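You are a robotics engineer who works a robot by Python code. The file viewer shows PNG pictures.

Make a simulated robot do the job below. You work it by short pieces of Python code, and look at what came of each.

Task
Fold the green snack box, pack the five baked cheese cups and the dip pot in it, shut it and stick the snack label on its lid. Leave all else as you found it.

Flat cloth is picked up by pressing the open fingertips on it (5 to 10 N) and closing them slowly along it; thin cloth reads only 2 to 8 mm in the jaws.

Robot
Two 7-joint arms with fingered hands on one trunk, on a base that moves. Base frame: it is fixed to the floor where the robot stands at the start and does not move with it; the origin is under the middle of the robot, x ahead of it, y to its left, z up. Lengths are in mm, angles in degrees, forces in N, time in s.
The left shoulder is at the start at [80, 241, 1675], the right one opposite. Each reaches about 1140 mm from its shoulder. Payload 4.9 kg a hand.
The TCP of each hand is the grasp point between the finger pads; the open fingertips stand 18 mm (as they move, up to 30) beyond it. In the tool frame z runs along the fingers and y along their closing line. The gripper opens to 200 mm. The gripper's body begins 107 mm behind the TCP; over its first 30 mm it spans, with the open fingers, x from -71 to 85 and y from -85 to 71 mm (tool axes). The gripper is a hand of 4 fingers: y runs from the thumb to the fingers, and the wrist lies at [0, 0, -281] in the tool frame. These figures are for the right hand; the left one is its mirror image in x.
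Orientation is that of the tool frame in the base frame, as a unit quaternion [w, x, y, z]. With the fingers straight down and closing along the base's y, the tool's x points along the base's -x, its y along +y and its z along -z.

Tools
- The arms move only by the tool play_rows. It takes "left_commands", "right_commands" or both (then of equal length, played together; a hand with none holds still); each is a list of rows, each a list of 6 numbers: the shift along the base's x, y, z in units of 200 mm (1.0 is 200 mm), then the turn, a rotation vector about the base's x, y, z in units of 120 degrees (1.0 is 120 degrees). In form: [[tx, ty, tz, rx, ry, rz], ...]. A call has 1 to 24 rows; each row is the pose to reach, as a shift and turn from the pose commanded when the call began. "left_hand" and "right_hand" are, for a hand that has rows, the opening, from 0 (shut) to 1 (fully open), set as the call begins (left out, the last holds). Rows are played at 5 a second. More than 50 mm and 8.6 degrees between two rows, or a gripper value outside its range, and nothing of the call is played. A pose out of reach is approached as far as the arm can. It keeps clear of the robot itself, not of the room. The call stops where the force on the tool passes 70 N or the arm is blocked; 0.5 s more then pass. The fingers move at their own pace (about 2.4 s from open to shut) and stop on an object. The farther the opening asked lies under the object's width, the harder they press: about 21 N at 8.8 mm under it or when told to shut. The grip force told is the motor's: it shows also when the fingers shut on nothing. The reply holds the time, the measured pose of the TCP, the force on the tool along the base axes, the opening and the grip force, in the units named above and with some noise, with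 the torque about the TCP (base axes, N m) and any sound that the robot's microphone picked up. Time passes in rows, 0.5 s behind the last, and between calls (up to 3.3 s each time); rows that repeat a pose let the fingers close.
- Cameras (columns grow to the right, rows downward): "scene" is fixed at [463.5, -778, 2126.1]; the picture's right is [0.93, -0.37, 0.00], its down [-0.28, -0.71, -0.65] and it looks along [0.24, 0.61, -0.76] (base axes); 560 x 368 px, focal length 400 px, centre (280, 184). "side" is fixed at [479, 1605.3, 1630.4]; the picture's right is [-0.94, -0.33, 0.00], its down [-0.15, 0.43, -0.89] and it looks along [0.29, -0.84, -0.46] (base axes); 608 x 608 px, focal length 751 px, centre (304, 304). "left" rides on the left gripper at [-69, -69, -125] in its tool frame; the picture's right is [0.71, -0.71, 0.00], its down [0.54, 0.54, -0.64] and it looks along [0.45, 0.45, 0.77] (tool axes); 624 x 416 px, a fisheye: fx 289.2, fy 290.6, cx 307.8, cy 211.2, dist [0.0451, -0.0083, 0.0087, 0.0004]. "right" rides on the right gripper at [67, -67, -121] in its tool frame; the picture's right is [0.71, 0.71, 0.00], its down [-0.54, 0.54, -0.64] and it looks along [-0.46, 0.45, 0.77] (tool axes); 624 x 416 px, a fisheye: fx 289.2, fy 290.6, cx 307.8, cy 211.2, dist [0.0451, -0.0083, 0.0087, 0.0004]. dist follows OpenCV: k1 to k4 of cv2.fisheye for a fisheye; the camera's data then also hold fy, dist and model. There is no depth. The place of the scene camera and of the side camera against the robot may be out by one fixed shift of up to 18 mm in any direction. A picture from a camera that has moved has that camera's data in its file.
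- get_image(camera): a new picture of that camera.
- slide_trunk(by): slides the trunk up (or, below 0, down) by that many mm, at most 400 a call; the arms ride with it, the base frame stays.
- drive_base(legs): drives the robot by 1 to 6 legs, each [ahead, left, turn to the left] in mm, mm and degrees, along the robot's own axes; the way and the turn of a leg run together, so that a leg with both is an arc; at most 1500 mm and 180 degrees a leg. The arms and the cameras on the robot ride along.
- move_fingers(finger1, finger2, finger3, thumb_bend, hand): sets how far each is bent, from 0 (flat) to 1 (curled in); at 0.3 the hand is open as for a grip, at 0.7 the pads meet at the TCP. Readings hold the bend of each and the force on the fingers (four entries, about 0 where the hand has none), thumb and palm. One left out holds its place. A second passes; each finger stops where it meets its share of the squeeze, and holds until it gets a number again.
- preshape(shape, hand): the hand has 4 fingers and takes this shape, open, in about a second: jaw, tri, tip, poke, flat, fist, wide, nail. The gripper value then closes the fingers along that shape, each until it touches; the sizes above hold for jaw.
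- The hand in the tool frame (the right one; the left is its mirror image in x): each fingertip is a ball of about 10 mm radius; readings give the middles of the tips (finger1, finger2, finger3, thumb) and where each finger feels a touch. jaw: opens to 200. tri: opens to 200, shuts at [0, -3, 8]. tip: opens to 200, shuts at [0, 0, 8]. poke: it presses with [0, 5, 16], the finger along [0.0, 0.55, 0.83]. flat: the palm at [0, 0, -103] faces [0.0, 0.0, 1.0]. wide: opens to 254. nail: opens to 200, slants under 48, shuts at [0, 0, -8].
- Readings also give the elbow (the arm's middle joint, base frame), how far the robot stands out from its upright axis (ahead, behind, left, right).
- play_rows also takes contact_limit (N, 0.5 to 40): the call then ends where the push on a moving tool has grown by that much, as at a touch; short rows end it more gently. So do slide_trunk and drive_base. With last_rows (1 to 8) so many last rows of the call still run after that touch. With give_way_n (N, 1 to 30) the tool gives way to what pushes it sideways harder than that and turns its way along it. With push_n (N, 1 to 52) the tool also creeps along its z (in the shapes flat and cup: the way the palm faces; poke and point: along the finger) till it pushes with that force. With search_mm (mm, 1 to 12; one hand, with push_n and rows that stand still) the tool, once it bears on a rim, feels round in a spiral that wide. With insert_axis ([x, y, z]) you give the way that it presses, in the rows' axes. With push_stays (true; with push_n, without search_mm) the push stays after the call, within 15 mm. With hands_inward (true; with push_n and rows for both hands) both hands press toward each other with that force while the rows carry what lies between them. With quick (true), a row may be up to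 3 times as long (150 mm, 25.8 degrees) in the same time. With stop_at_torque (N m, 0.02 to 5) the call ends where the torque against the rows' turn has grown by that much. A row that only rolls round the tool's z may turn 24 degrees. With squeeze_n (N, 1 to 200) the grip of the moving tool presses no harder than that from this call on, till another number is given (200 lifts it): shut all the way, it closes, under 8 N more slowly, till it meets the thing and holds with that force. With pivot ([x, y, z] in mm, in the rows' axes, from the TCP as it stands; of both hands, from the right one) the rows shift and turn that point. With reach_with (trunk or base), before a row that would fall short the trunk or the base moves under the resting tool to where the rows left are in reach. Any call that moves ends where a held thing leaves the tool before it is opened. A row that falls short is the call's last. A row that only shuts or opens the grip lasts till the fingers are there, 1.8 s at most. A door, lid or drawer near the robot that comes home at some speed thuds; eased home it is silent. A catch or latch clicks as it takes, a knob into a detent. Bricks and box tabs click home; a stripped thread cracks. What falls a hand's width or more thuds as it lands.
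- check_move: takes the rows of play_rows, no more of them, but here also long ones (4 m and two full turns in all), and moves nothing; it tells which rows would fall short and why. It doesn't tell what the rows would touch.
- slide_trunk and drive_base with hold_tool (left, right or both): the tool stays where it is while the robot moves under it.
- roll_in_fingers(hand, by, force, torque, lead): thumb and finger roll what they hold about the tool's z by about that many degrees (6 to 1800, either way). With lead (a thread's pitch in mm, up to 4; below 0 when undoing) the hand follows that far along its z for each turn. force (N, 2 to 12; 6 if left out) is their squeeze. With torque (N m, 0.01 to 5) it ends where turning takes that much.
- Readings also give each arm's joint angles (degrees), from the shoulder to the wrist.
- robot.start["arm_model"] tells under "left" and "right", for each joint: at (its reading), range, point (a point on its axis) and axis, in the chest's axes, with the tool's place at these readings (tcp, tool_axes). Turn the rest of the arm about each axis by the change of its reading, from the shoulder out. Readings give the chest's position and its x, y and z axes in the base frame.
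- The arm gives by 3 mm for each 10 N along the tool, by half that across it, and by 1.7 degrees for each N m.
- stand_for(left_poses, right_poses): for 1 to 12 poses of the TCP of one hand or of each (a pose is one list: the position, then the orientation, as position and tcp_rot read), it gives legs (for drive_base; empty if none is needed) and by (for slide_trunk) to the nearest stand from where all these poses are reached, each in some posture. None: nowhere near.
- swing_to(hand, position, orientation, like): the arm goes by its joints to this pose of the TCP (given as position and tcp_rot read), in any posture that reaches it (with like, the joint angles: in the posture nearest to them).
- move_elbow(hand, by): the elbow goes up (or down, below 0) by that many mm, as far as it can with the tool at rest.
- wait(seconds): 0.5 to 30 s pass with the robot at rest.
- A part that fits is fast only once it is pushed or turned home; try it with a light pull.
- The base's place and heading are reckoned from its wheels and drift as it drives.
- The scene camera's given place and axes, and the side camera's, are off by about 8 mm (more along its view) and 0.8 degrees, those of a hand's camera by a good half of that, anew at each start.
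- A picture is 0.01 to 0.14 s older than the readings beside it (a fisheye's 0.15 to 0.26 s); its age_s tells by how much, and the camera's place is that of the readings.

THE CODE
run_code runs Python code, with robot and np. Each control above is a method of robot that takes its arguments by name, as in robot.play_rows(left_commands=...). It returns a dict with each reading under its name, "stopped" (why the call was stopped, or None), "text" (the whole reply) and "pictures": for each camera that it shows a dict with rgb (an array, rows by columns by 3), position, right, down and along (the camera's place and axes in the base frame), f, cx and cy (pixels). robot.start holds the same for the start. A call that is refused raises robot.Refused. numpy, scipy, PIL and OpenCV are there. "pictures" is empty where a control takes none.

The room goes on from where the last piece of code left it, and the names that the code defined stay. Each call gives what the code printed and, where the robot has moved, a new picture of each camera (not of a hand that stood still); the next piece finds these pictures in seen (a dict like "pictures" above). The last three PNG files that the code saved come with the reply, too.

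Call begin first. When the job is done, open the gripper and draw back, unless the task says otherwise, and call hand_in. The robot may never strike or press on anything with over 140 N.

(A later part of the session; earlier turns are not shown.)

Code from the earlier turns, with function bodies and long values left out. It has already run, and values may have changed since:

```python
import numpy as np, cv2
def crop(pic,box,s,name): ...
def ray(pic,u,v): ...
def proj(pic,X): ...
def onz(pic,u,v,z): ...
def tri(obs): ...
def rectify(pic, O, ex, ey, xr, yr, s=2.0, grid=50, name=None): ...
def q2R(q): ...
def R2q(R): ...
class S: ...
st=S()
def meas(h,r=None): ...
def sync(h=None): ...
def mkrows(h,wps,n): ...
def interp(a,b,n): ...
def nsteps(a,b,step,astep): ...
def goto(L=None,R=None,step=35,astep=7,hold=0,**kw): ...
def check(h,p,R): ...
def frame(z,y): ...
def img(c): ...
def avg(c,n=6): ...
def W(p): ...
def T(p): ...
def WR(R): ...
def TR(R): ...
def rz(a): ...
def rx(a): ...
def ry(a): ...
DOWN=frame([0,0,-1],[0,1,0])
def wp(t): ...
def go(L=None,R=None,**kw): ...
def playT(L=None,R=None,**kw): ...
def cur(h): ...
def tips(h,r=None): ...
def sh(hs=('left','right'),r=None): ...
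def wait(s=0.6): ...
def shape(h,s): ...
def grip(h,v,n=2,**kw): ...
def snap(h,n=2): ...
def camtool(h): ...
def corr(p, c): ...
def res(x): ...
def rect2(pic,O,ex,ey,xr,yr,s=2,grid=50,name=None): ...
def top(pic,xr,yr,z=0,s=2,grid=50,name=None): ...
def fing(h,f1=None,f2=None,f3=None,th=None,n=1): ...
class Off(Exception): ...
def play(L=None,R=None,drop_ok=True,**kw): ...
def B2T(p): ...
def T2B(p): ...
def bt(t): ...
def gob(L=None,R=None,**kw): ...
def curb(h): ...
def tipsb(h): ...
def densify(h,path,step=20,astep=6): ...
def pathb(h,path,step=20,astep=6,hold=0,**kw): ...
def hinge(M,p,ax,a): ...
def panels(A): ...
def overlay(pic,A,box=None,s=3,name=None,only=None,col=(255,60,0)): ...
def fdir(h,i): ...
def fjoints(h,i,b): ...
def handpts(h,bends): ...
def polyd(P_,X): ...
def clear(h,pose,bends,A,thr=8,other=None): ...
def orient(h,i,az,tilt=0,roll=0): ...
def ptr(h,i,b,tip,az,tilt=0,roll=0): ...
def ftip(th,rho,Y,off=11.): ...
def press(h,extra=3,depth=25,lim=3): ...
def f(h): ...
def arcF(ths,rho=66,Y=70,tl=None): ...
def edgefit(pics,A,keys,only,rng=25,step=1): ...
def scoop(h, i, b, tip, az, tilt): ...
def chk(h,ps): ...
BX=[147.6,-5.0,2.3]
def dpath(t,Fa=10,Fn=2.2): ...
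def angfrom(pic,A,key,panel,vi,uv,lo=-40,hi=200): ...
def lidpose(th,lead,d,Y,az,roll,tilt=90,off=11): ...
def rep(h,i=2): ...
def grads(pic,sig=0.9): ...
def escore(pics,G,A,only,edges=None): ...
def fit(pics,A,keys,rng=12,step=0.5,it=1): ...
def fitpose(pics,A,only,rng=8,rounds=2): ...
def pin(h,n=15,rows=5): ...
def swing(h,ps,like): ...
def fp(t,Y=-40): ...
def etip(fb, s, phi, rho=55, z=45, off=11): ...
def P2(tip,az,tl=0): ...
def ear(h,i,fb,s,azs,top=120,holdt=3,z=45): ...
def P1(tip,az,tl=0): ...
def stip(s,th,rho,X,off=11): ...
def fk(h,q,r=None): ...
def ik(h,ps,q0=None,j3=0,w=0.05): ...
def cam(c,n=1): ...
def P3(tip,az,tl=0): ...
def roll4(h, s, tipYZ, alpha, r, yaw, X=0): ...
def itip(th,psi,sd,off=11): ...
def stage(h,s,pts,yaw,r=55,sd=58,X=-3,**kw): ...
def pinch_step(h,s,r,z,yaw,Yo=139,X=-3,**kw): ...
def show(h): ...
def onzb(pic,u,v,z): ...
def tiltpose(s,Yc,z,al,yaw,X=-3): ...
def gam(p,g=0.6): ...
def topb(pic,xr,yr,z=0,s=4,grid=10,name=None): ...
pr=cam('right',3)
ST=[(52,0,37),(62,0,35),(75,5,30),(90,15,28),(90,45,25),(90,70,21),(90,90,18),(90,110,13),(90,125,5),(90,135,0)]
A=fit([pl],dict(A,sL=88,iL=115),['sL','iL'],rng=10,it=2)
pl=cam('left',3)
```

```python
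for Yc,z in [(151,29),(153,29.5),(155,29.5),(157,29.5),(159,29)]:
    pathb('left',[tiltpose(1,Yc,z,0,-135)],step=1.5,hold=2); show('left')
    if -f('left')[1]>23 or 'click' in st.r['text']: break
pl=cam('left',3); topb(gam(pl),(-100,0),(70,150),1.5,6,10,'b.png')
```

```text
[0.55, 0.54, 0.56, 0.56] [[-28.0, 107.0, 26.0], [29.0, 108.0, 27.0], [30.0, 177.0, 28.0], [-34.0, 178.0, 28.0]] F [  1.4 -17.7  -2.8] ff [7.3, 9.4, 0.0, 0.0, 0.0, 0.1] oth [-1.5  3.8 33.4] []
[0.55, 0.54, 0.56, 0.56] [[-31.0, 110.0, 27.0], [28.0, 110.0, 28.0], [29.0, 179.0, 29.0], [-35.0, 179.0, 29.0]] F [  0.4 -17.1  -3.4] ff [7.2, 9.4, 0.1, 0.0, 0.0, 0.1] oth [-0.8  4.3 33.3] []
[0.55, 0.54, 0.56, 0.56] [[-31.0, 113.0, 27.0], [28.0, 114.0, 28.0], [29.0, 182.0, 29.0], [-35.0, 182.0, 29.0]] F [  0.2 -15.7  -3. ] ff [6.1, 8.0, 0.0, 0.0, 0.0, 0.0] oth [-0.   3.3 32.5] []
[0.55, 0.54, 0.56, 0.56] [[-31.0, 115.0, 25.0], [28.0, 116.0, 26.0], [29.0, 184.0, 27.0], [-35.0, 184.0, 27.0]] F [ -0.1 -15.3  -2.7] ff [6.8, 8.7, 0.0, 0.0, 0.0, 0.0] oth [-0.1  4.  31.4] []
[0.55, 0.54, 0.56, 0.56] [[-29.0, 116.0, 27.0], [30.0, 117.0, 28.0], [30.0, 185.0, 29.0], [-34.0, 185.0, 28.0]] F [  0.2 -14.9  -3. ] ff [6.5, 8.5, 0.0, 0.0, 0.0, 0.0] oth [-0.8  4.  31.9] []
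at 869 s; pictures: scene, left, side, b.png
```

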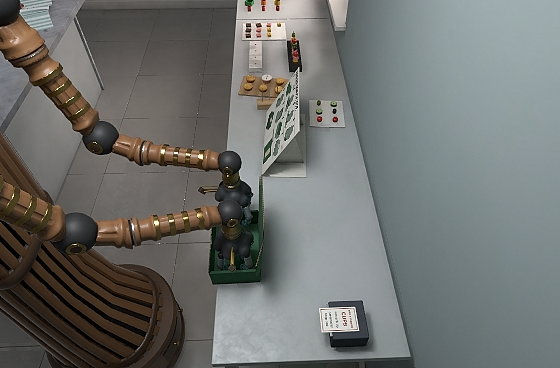

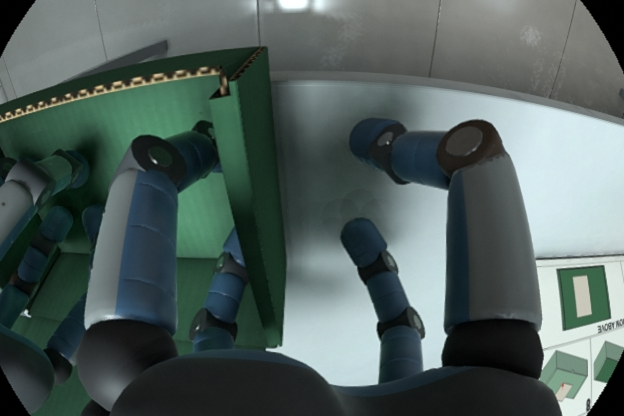

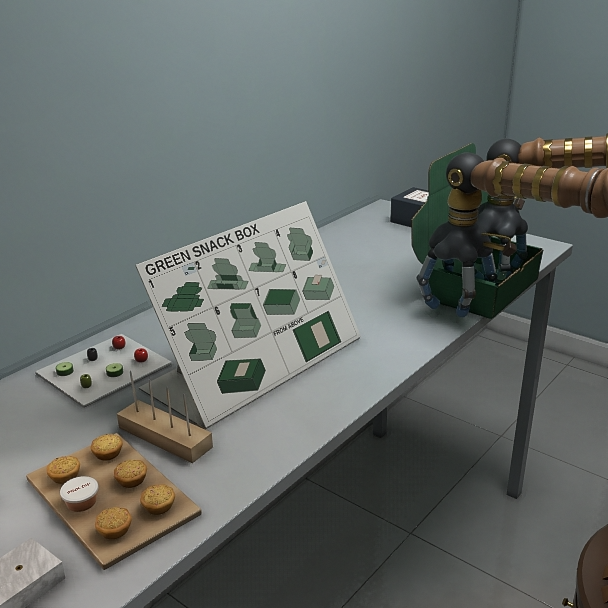

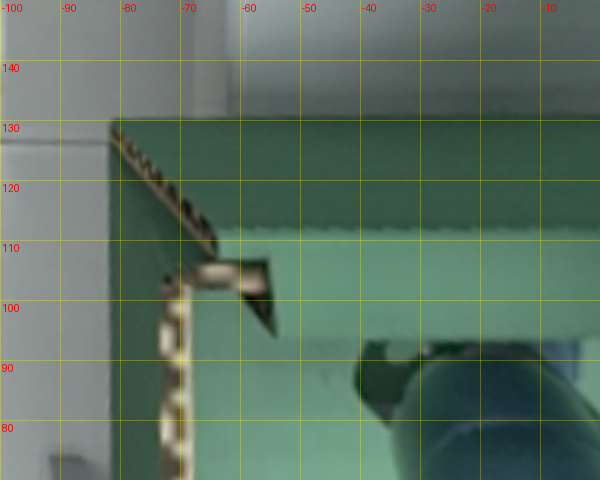

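```python
pathb('left',[tiltpose(1,159,25,0,-135)],step=1.5,hold=2); show('left')
pathb('left',[tiltpose(1,150,25,0,-135)],step=2,hold=2); show('left')
pathb('left',[tiltpose(1,140,26,0,-135)],step=2,hold=2); show('left')
pathb('left',[tiltpose(1,116,28,0,-135)],step=5,hold=2); show('left')
pl=cam('left',3); topb(gam(pl),(-100,100),(70,150),1.5,5,10,'b.png')
```

```text
[0.56, 0.55, 0.56, 0.56] [[-29.0, 117.0, 25.0], [29.0, 118.0, 26.0], [30.0, 185.0, 26.0], [-34.0, 185.0, 25.0]] F [ -0.4 -15.7   3.7] ff [6.8, 8.6, 0.0, 0.0, 0.0, 0.0] oth [ 0.1  4.6 32.9] []
[0.57, 0.56, 0.56, 0.56] [[-29.0, 116.0, 26.0], [28.0, 116.0, 27.0], [29.0, 180.0, 26.0], [-35.0, 180.0, 26.0]] F [-0.3 -5.1  1.9] ff [4.3, 0.7, 0.0, 0.1, 0.1, 0.0] oth [-0.1  1.4 33. ] []
  >> stopped in row 4 (left hand): the held thing left the tool; the commanded pose is now the measured one
[0.59, 0.56, 0.56, 0.56] [[-29.0, 114.0, 25.0], [29.0, 109.0, 27.0], [29.0, 173.0, 26.0], [-35.0, 173.0, 25.0]] F [-0.1  0.1  0.1] ff [0.0, 0.1, 0.1, 0.0, 0.0, 0.1] oth [ 0.7 -0.1 32.7] []
[0.59, 0.56, 0.56, 0.56] [[-30.0, 90.0, 26.0], [28.0, 85.0, 28.0], [28.0, 149.0, 27.0], [-36.0, 149.0, 27.0]] F [ 0.1  0.3 -0.2] ff [0.0, 0.0, 0.0, 0.0, 0.0, 0.1] oth [-1.7  2.  32.8] []
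at 878 s; pictures: scene, left, side, b.png
```

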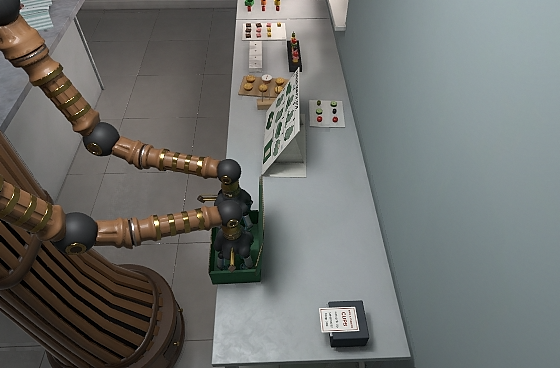

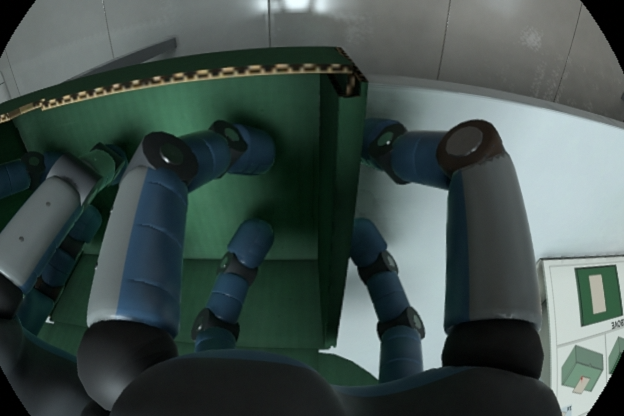

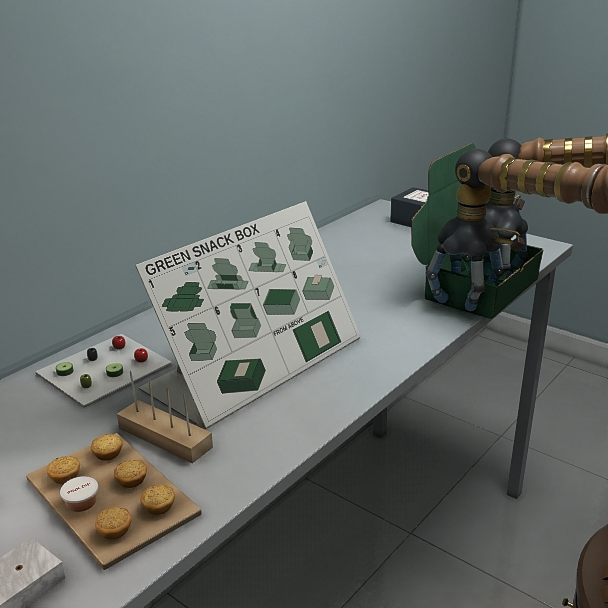

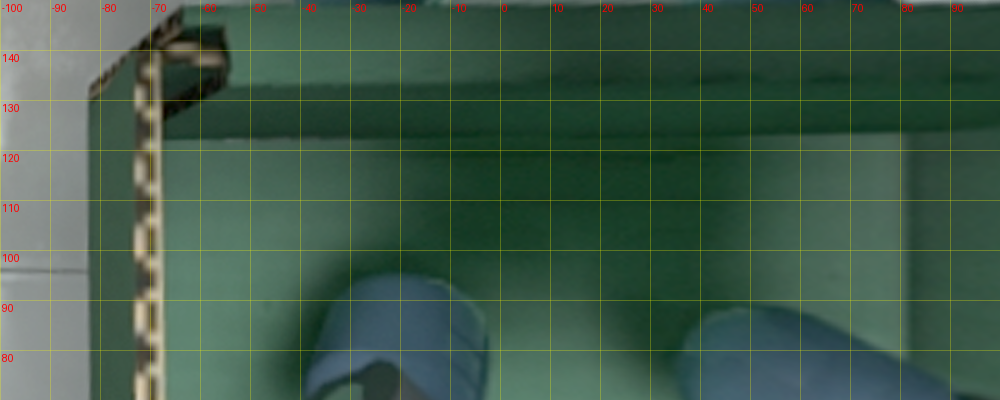

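```python
pl=cam('left',6)
crop(gam(pl),(300,35,400,175),7,'a.png')
crop(gam(pr),(0,0,624,416),1,'tmp.png')
print(st.r['text'][-600:])
r=robot.wait(seconds=1); print([l for l in r['text'].split('\n') if 'heard' in l])
prr=cam('right',6); crop(gam(prr),(40,30,590,330),2.2,'b.png')
```

```text
fingertips: [[28.9, 0.5, 8.0], [-0.1, 29.7, 8.1], [-29.6, -0.5, 8.7], [0.9, -28.9, 8.6]]
right_touch: [[27.0, -2.0, 18.6], [2.4, 27.6, 19.7], [-26.6, -0.2, 19.5], [1.5, -31.1, 19.2]]
right_joint angles: [-18.2, 18.7, 0.3, 62.5, 0.0, -80.9, -116.7]
right_elbow: [182.8, -59.5, 1266.9]
left joints allow a turn about the tool's z of: [140.0, -250.0]
trunk travel left (down, up): [-695.0, 145.0]
robot x, y, heading: [2.3, 200.4, -19.2]
stands out: [711.0, 300.0, 346.0, 339.0]
chest position: [4.5, 199.6, 1678.0]
chest axes: [[0.9457, -0.3251, -0.0014], [0.3251, 0.9457, -0.0004], [0.0015, 0.0, 1.0]]
[]
at 879 s; pictures: scene, side, a.png, tmp.png, b.png
```

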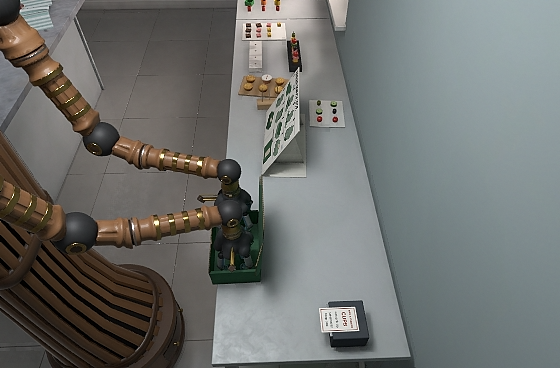

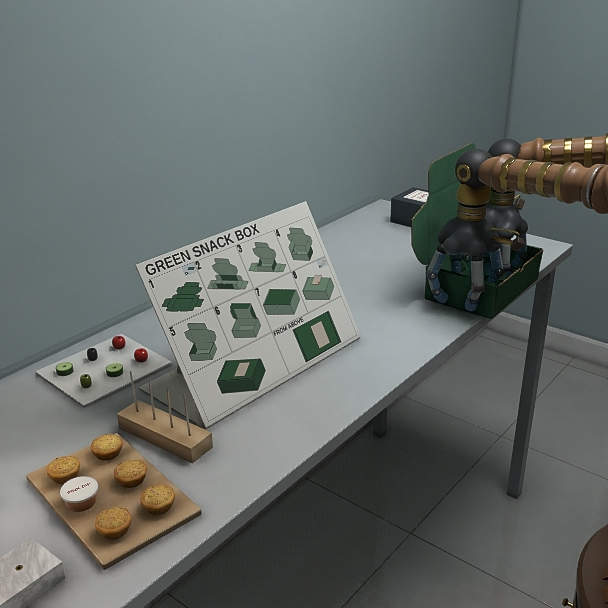

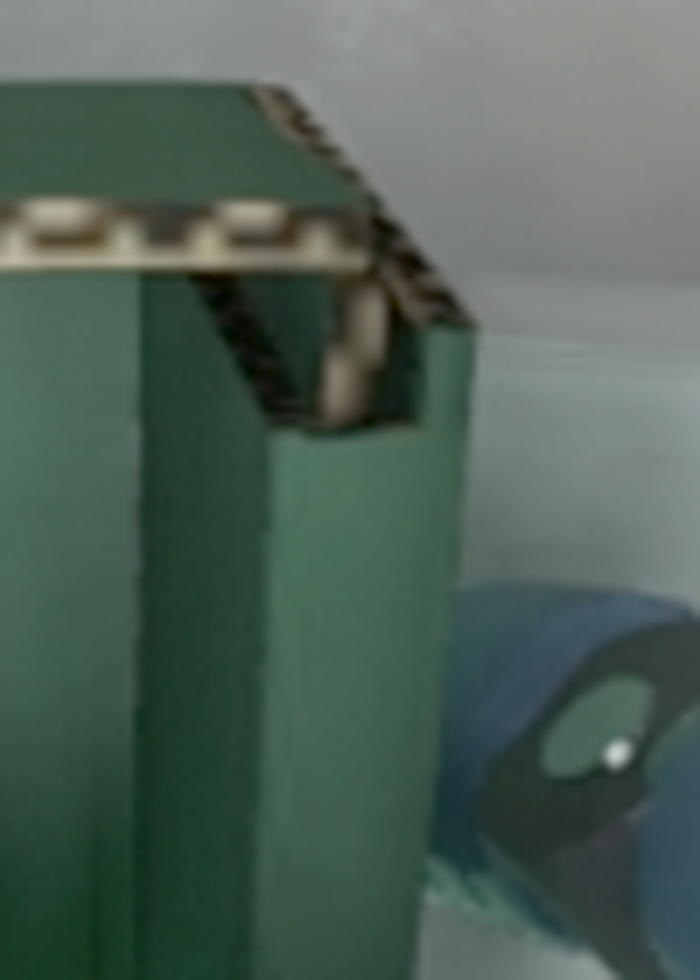

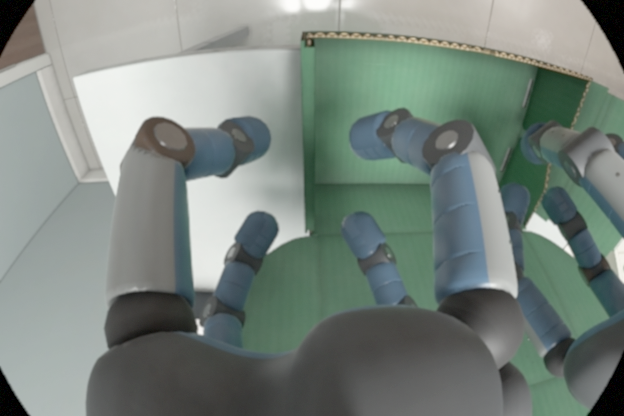

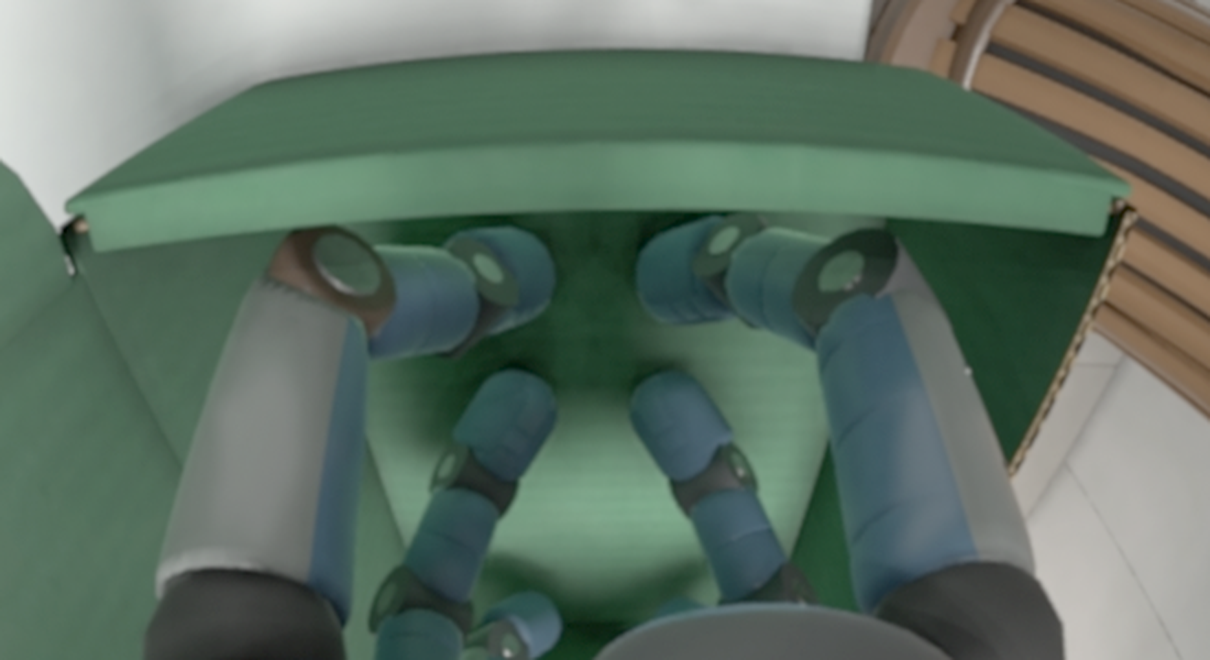

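```python
BX[1]+=3.5
pathb('left',[tiltpose(1,122,60,0,-135),tiltpose(1,122,105,0,-135)],step=12,hold=1)
fing('left',.56,.56,.56,.56); show('left')
# inner tips over the inner edge of the bridge
t=tipsb('left'); dy=120.5-t[:2,1].mean(); print(dy)
pathb('left',[tiltpose(1,122+dy,105,0,-135),tiltpose(1,122+dy,96,0,-135)],step=8,hold=1); show('left')
p,R=curb('left')
pathb('left',[(p-[0,0,12],R)],step=1.5,contact_limit=2); show('left')
```

```text
[0.56, 0.56, 0.56, 0.56] [[-36.0, 91.0, 105.0], [28.0, 91.0, 106.0], [27.0, 155.0, 105.0], [-37.0, 155.0, 105.0]] F [-0.  -0.2 -0.2] ff [0.0, 0.0, 0.1, 0.0, 0.0, 0.0] oth [-2.1  3.2 32. ] []
29.559806549909553
[0.56, 0.56, 0.56, 0.56] [[-36.0, 120.0, 97.0], [28.0, 119.0, 98.0], [27.0, 183.0, 97.0], [-37.0, 183.0, 97.0]] F [-0.5 -0.4  0.1] ff [0.1, 0.1, 0.1, 0.0, 0.1, 0.0] oth [-2.6  2.8 31.5] []
  >> stopped in row 3 (left hand): the force on the tool changed by as much as was asked
[0.56, 0.56, 0.56, 0.56] [[-35.0, 121.0, 94.0], [29.0, 120.0, 95.0], [28.0, 184.0, 94.0], [-35.0, 184.0, 94.0]] F [-0.4  0.4  1.3] ff [0.0, 0.6, 0.0, 0.0, 0.0, 0.0] oth [-1.5  3.3 32.3] ["stopped in row 3 (left hand): the force on the tool changed by as much as was asked; the commanded pose now lies on the row's line, as far along as the tool got"]
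at 885 s; pictures: scene, left, side
```

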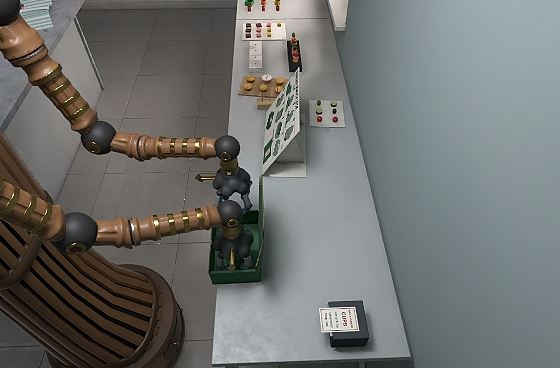

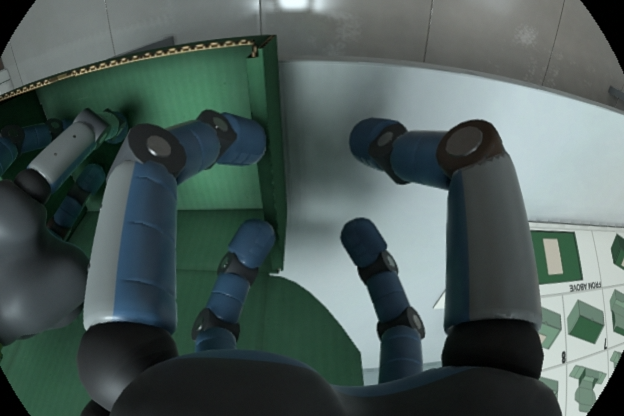

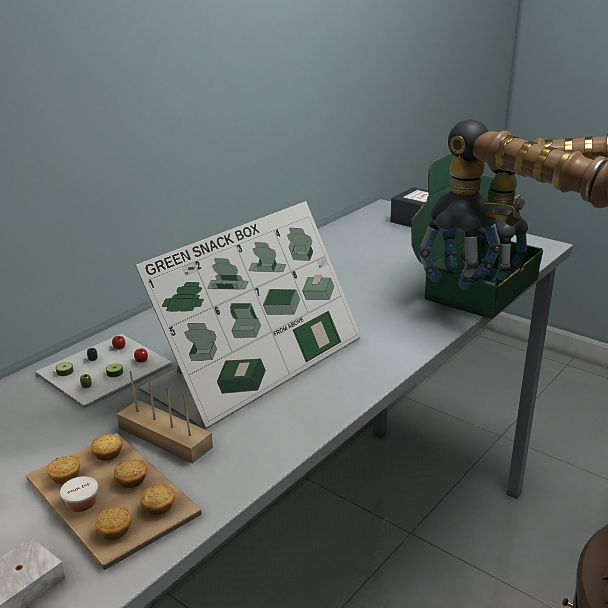

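```python
p,R=curb('left')
for d in (3,6,9,12):
    pathb('left',[(p-[0,0,d],R)],step=1.5,hold=2); show('left'); print(st.r['left_touch'])
    if f('left')[2]>18 or 'click' in st.r['text']: break
```

```text
[0.56, 0.56, 0.56, 0.56] [[-35.0, 120.0, 93.0], [29.0, 120.0, 95.0], [28.0, 184.0, 94.0], [-35.0, 184.0, 93.0]] F [-0.8  0.1  6.1] ff [3.0, 4.3, 0.0, 0.1, 0.0, 0.0] oth [-1.2  2.5 32.4] []
[[-42.5, -2.8, 20.1], [4.3, 42.8, 20.6], None, None]
[0.56, 0.56, 0.56, 0.56] [[-37.0, 119.0, 94.0], [27.0, 118.0, 92.0], [28.0, 182.0, 93.0], [-36.0, 182.0, 93.0]] F [-2.  -0.5 11.8] ff [7.9, 4.8, 0.1, 0.0, 0.1, 0.0] oth [-0.5  2.4 31.8] []
[[-44.4, -4.8, 19.5], [5.7, 42.3, 19.3], None, None]
[0.56, 0.56, 0.56, 0.56] [[-37.0, 120.0, 94.0], [27.0, 120.0, 95.0], [28.0, 183.0, 94.0], [-36.0, 183.0, 93.0]] F [-4.2 -0.5 17.7] ff [11.1, 7.6, 0.1, 0.1, 0.0, 0.1] oth [ 0.5  2.1 31.5] []
[[-44.0, -4.4, 19.3], [6.2, 42.7, 19.3], None, None]
[0.56, 0.57, 0.56, 0.56] [[-35.0, 121.0, 93.0], [27.0, 121.0, 94.0], [29.0, 183.0, 92.0], [-35.0, 184.0, 92.0]] F [-4.  -0.4 22.5] ff [15.9, 8.8, 0.0, 0.1, 0.1, 0.0] oth [-0.7  1.7 32.3] []
[[-43.4, -4.3, 19.4], [5.4, 41.9, 19.4], None, None]
at 889 s; pictures: scene, side
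```

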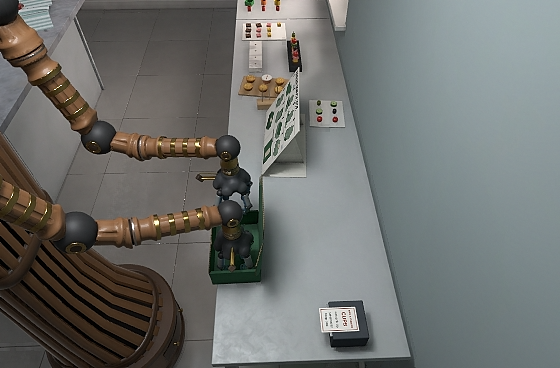

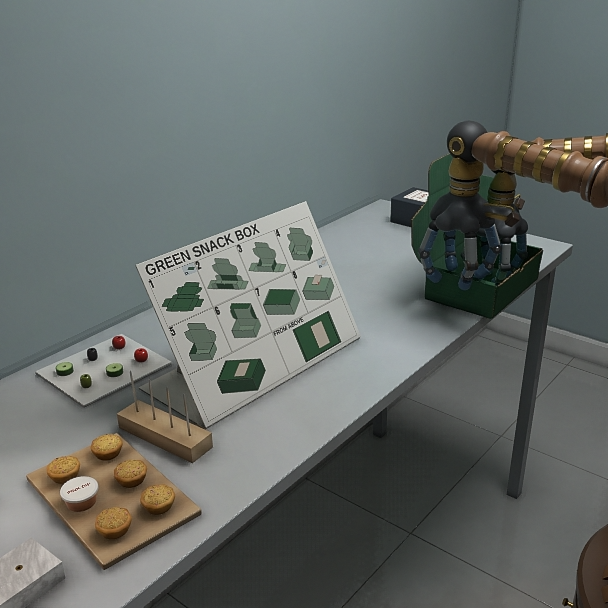

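```python
print('left inner edge zero-force z',p[2])
def feel(h,Ytip,z0=107,X=-3,yaw=-135,off=31.3):
    R=rz(yaw)*DOWN; q=np.array([X,Ytip+off,z0])
    pathb(h,[(np.array([X,curb(h)[0][1],112.]),R),(np.array([X,q[1],112.]),R),(q,R)],step=15,hold=1)
    r=pathb(h,[(q-[0,0,14],R)],step=1.5,contact_limit=2)
    q=curb(h)[0]; out=[]
    for d in (1.5,4):
        pathb(h,[(q-[0,0,d],R)],step=1.5,hold=3); out.append((q[2]-d,f(h)[2]))
    (z1,f1),(z2,f2)=out; z=z1+f1/((f2-f1)/(z1-z2)); print('Y',Ytip,'zero-force TCP z %.1f'%z,out,st.r[h+'_touch'][:2],np.round(tipsb(h)[:2],1).tolist())
    pathb(h,[(q+[0,0,8],R)],step=4)
pathb('left',[(p+[0,0,8],R)],step=4)
for Y in (116,121,126,130): feel('left',Y)
```

```text
left inner edge zero-force z 101.99999999999999
  >> stopped in row 5 (left hand): the held thing left the tool; the commanded pose is now the measured one
  >> stopped in row 10 (left hand): the force on the tool changed by as much as was asked
  >> stopped in row 4 (left hand): the held thing left the tool; the commanded pose is now the measured one
Y 116 zero-force TCP z 86.6 [(np.float64(92.70000000000003), np.float64(1.1199999999999999)), (np.float64(90.20000000000003), np.float64(0.6599999999999999))] [[-40.2, -5.6, 10.7], [4.5, 38.9, 11.2]] [[-35.6, 114.6, 84.0], [27.3, 113.3, 82.1]]
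  >> stopped in row 3 (left hand): the held thing left the tool; the commanded pose is now the measured one
  >> stopped in row 5 (left hand): the force on the tool changed by as much as was asked
Y 121 zero-force TCP z 101.8 [(np.float64(100.10000000000001), np.float64(4.129999999999999)), (np.float64(97.60000000000001), np.float64(10.269999999999998))] [[-41.9, -0.5, 19.6], [2.4, 44.5, 19.5]] [[-32.7, 121.9, 94.1], [28.7, 121.1, 93.0]]
  >> stopped in row 3 (left hand): the held thing left the tool; the commanded pose is now the measured one
  >> stopped in row 4 (left hand): the force on the tool changed by as much as was asked
  >> stopped in row 3 (left hand): the held thing left the tool; the commanded pose is now the measured one
Y 126 zero-force TCP z 101.3 [(np.float64(100.99999999999999), np.float64(0.6499999999999999)), (np.float64(98.49999999999999), np.float64(6.379999999999999))] [[-41.1, 1.8, 18.5], [-0.8, 42.9, 19.1]] [[-33.9, 123.2, 94.9], [26.4, 122.9, 94.0]]
  >> stopped in row 3 (left hand): the held thing left the tool; the commanded pose is now the measured one
  >> stopped in row 6 (left hand): the force on the tool changed by as much as was asked
Y 130 zero-force TCP z 100.5 [(np.float64(99.20000000000003), np.float64(2.7399999999999998)), (np.float64(96.70000000000003), np.float64(8.089999999999998))] [[-43.8, 6.6, 17.4], [-5.0, 41.3, 18.4]] [[-33.4, 127.7, 92.6], [27.0, 132.2, 91.7]]
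  >> stopped in row 2 (left hand): the held thing left the tool; the commanded pose is now the measured one
at 925 s; pictures: scene, left, side
```

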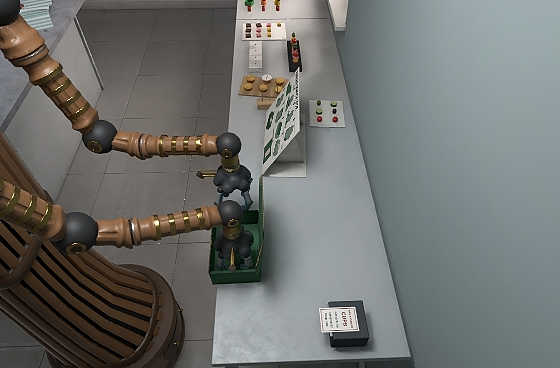

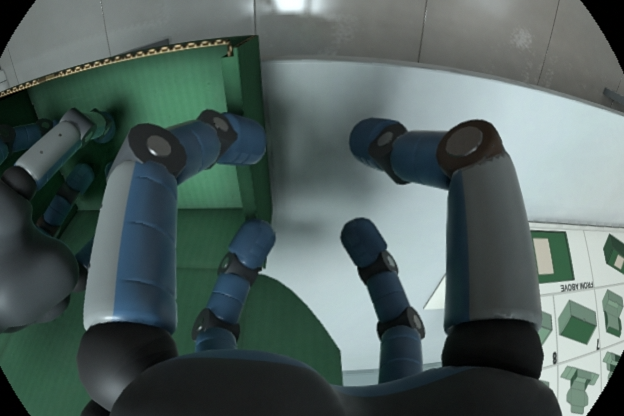

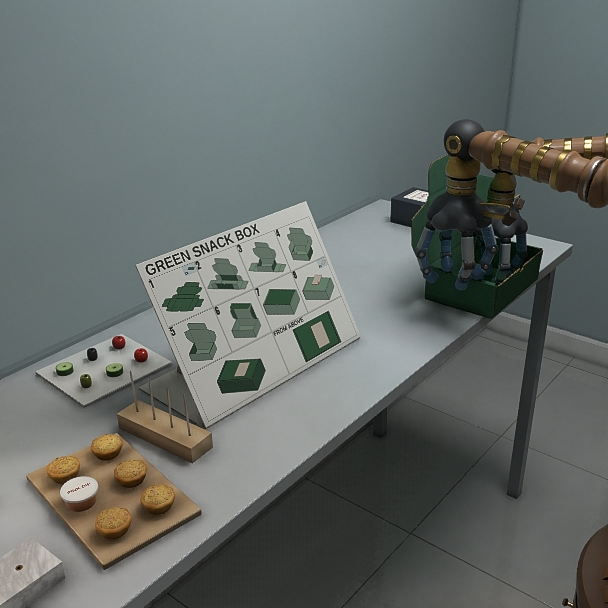

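```python
p,R=curb('right')
pathb('right',[(p+[0,0,12],R)],step=4,hold=1)
pathb('right',[(np.array([-10,-50,135.]),R),(np.array([-25,-130,150.]),R),(np.array([-25,-340,150.]),R)],step=25,hold=1)
for Y in (-127,-122,-118): feel('left',Y)
```

```text
OFF right [ -1.7   1.1 -14.2]
Traceback (most recent call last):
  File "code21", line 30, in pathb
    return playT(**{h[0].upper():[bt(t) for t in P_]},**kw)
  File "code8", line 15, in playT
    def playT(L=None,R=None,**kw): return play([wp(t) for t in L] if L else None,[wp(t) for t in R] if R else None,**kw)
                                          ~~~~^^^^^^^^^^^^^^^^^^^^^^^^^^^^^^^^^^^^^^^^^^^^^^^^^^^^^^^^^^^^^^^^^^^^^^^^^^
  File "code21", line 5, in play
    try: return _play0(L,R,**kw)
                ~~~~~~^^^^^^^^^^
  File "code18", line 20, in play
    if off: raise Off(r['text'][:300])
            ^^^^^^^^^^^^^^^^^^^^^^^^^^
Off: time: 931.4
left_position: [649.4, 134.9, 964.8]
left_tcp_rot: [-0.005, 0.973, 0.229, -0.003]
left_wrist_force: [-0.1, 0.2, -0.5]
left_moment: [0.01, -0.03, 0.0]
left_grip_width: 48.0
left_gripper_force: 0.1
left_shape: fingers
left_bend: [0.56, 0.56, 0.56, 0.56]
left_finger forces: [0.0, 0.1, 0.0,
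at 931 s; pictures: scene, right, side
```

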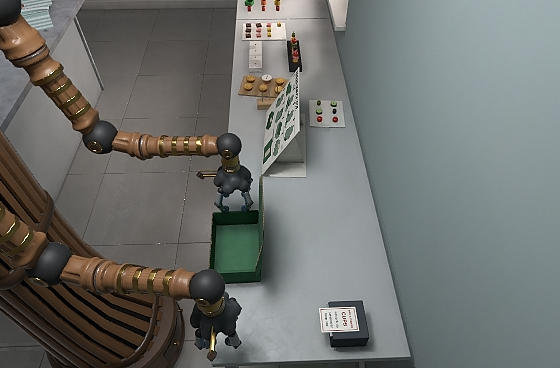

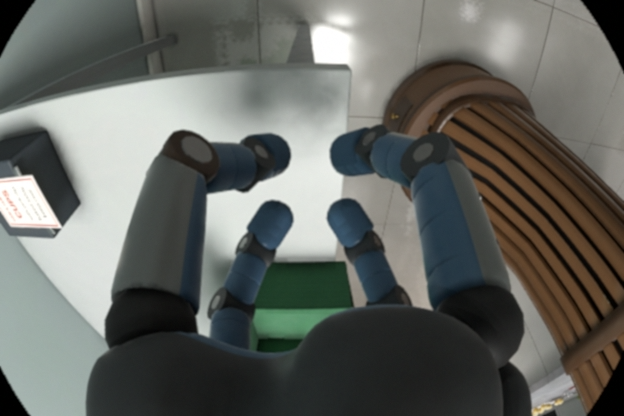

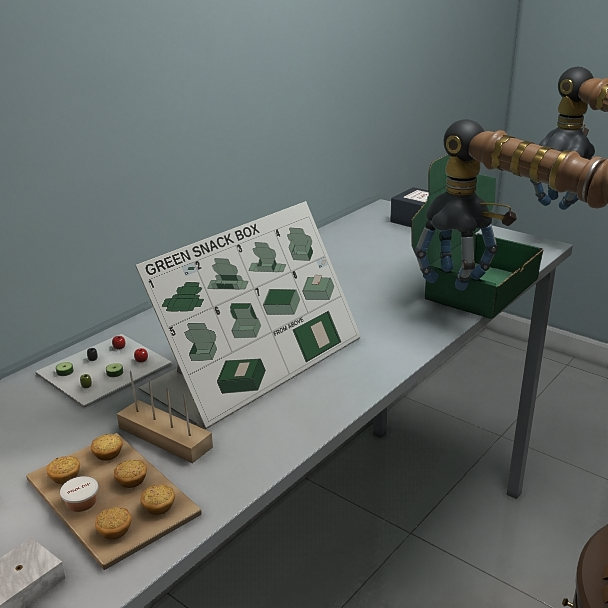

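```python
print(st.r['right_joint angles']); print(chk('right',(curb('right')[0]+[0,0,30],curb('right')[1])))
for Y in (-127,-122): feel('left',Y)
```

```text
[4.1, 10.6, 9.4, 90.0, -1.7, -100.1, -148.4]
every row is in reach
  >> stopped in row 4 (left hand): the force on the tool changed by as much as was asked
Y -127 zero-force TCP z 103.5 [(np.float64(100.70000000000003), np.float64(3.5199999999999996)), (np.float64(98.20000000000003), np.float64(6.669999999999999))] [[-43.7, -5.6, 17.5], [5.3, 44.6, 18.6]] [[-34.4, -126.7, 88.7], [29.8, -127.1, 89.6]]
  >> stopped in row 2 (left hand): the held thing left the tool; the commanded pose is now the measured one
  >> stopped in row 2 (left hand): the held thing left the tool; the commanded pose is now the measured one
  >> stopped in row 7 (left hand): the force on the tool changed by as much as was asked
Y -122 zero-force TCP z 103.2 [(np.float64(99.79999999999994), np.float64(3.0399999999999996)), (np.float64(97.29999999999994), np.float64(5.279999999999999))] [None, [5.3, 43.3, 19.1]] [[-36.8, -123.0, 91.3], [27.3, -123.2, 89.8]]
at 950 s; pictures: scene, left, side
```

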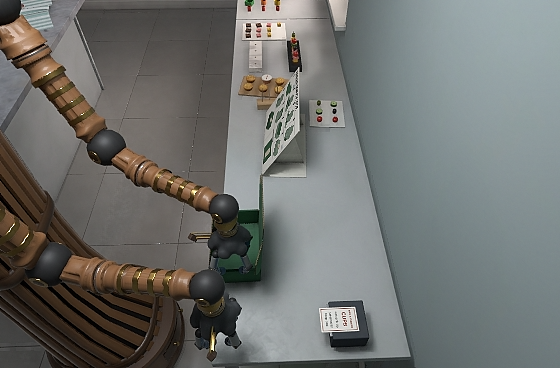

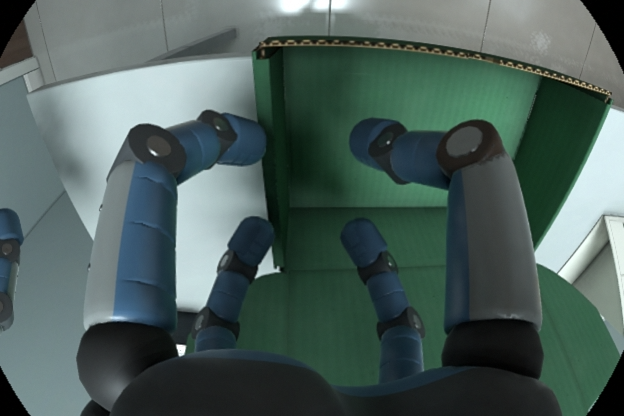

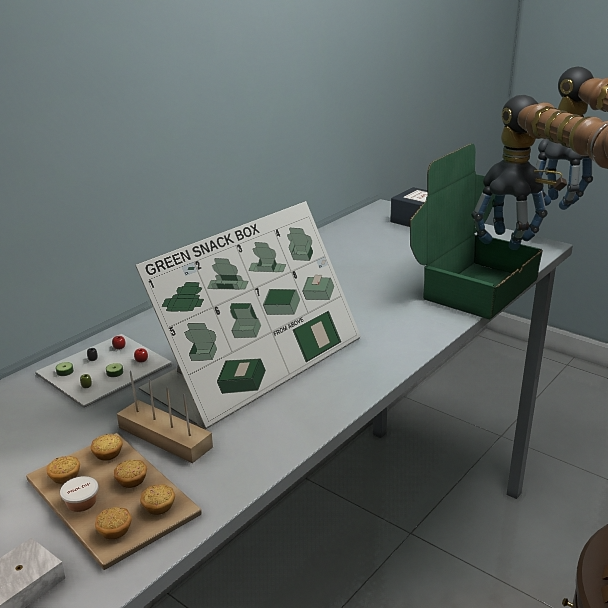

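```python
R=rz(-45)*DOWN   # camera at the right side (-Y), looking toward the left wall
p,R0=curb('left')
pathb('left',[(np.array([-10,-30,125.]),R0),(np.array([-10,20,125.]),R0)],step=20,hold=1)
fing('left',.6,.6,.6,.6)
pathb('left',[(np.array([-3,0,40.]),R0)],step=15,hold=2)
pl=cam('left',8); ps=cam('side',3); pc=cam('scene',3)
A.update(sL=90,iL=180)
fitpose([pl,ps,pc],A,['base','F','sR','iR','sL','iL'],6,2)
crop(gam(pl,0.55),(0,0,624,416),2,'a.png')
O=B2T(np.array([[0,119.2,0]]))[0]; a=np.radians(BX[2]); ex=[np.cos(a),np.sin(a),0]
rect2(gam(pl,0.5),O,ex,[0,0,1],(-90,90),(-20,40),6,10,'b.png')
O=B2T(np.array([[0,-119.2,0]]))[0]
rect2(gam(pl,0.5),O,ex,[0,0,1],(-90,90),(-20,40),6,10,'c.png')
```

```text
BX [ 62.2 -55.    0.8]
at 954 s; pictures: scene, left, side, a.png, b.png, c.png
```

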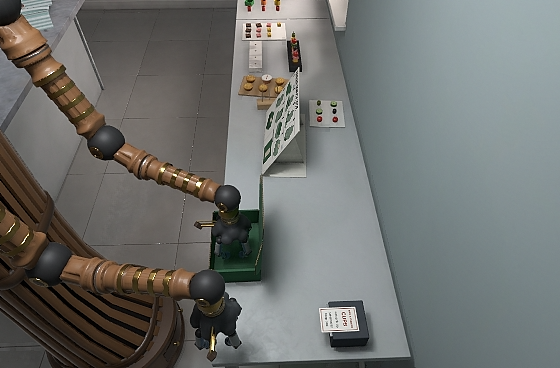

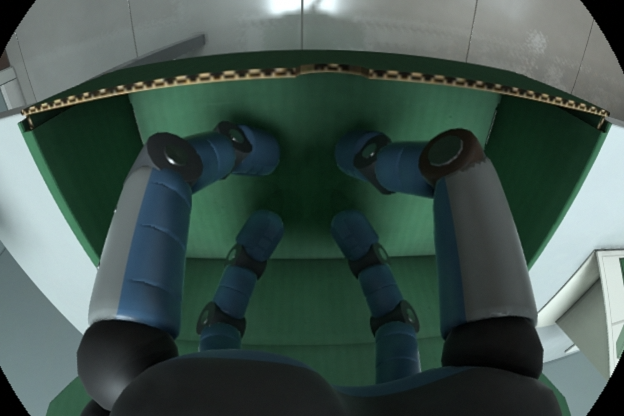

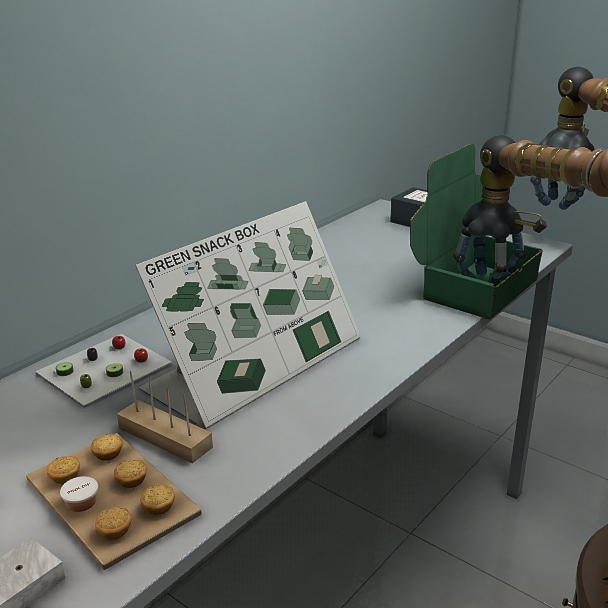

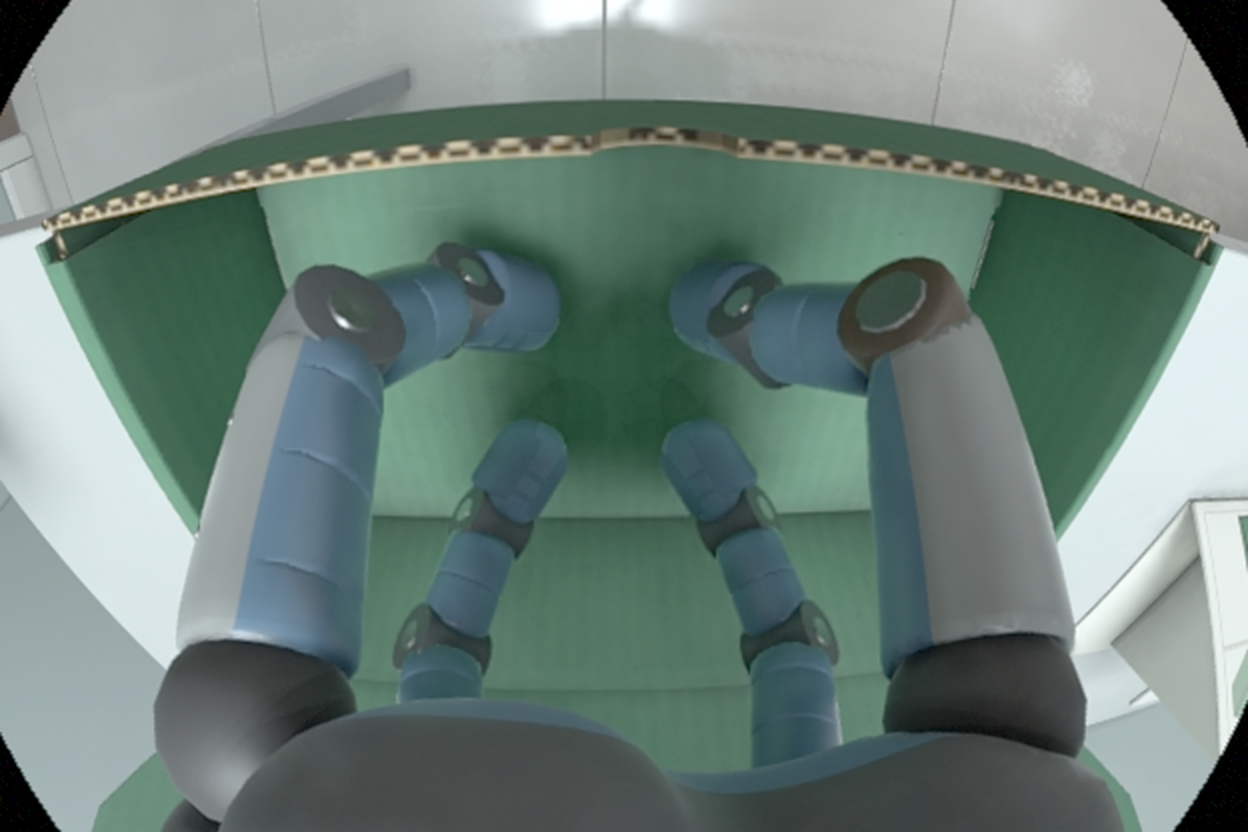

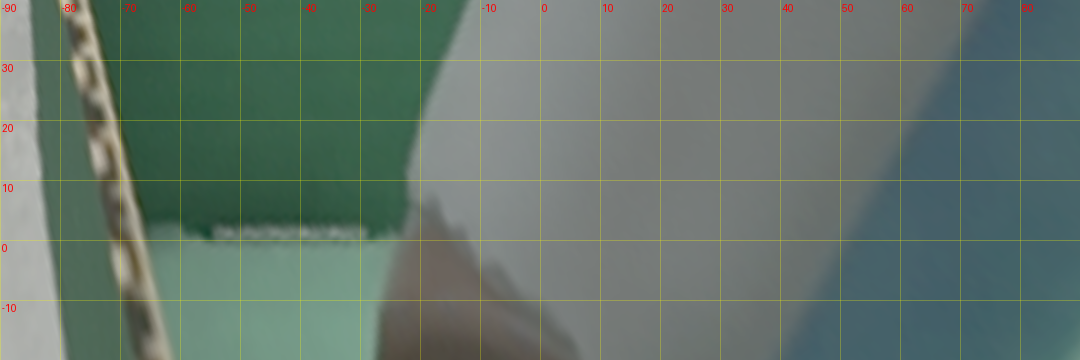

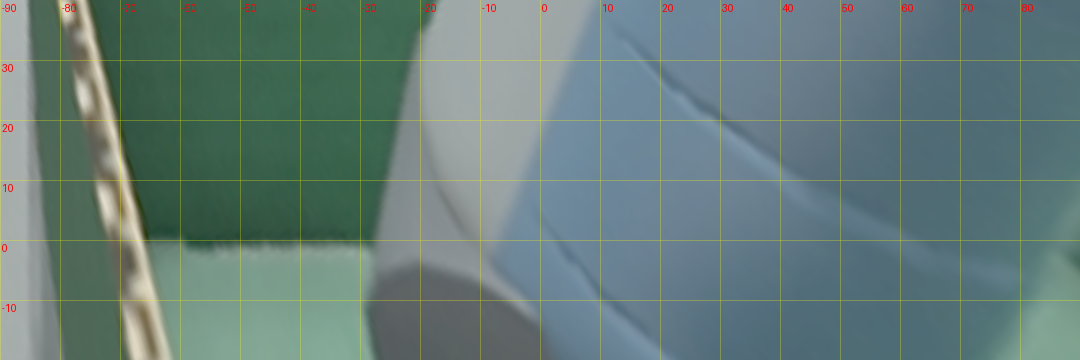

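```python
pathb('left',[(np.array([-3,0,115.]),R0),(np.array([-3,122.5,115.]),R0)],step=20,hold=1)
shape('left','jaw') if False else None
grip('left',0.3,3); show('left')
pathb('left',[tiltpose(1,122.5,69,0,-135)],step=10,hold=1); show('left')
grip('left',0.0,6,squeeze_n=200); show('left'); print(st.r['left_touch'],st.r['left_gripper_force'])
pl=cam('left',3); crop(gam(pl),(230,30,400,170),6,'a.png')
```

```text
[0.58, 0.58, 0.58, 0.58] [[-33.0, 96.0, 107.0], [23.0, 97.0, 107.0], [23.0, 153.0, 107.0], [-34.0, 153.0, 107.0]] F [ 0.2 -0.1 -0.1] ff [0.0, 0.0, 0.0, 0.1, 0.0, 0.0] oth [ 0.  -0.1 -0. ] []
[0.58, 0.58, 0.58, 0.58] [[-32.0, 95.0, 68.0], [23.0, 96.0, 68.0], [23.0, 152.0, 68.0], [-33.0, 152.0, 68.0]] F [ 0.5 -0.5  0.2] ff [0.1, 0.0, 0.0, 0.0, 0.0, 0.1] oth [-0.2  0.5 -0.3] []
[0.69, 0.69, 0.7, 0.67] [[-13.0, 111.0, 69.0], [3.0, 112.0, 70.0], [1.0, 134.0, 69.0], [-15.0, 134.0, 69.0]] F [-0.1 -0.  -0. ] ff [19.4, 17.2, 17.0, 0.0, 18.3, 0.0] oth [ 0.1 -0.1 -0.2] []
[[-8.8, -1.2, 7.3], [1.0, 9.0, 5.9], [6.6, 1.1, 6.0], [-4.6, -10.5, 7.0]] 21.5
at 961 s; pictures: scene, left, side, a.png
```

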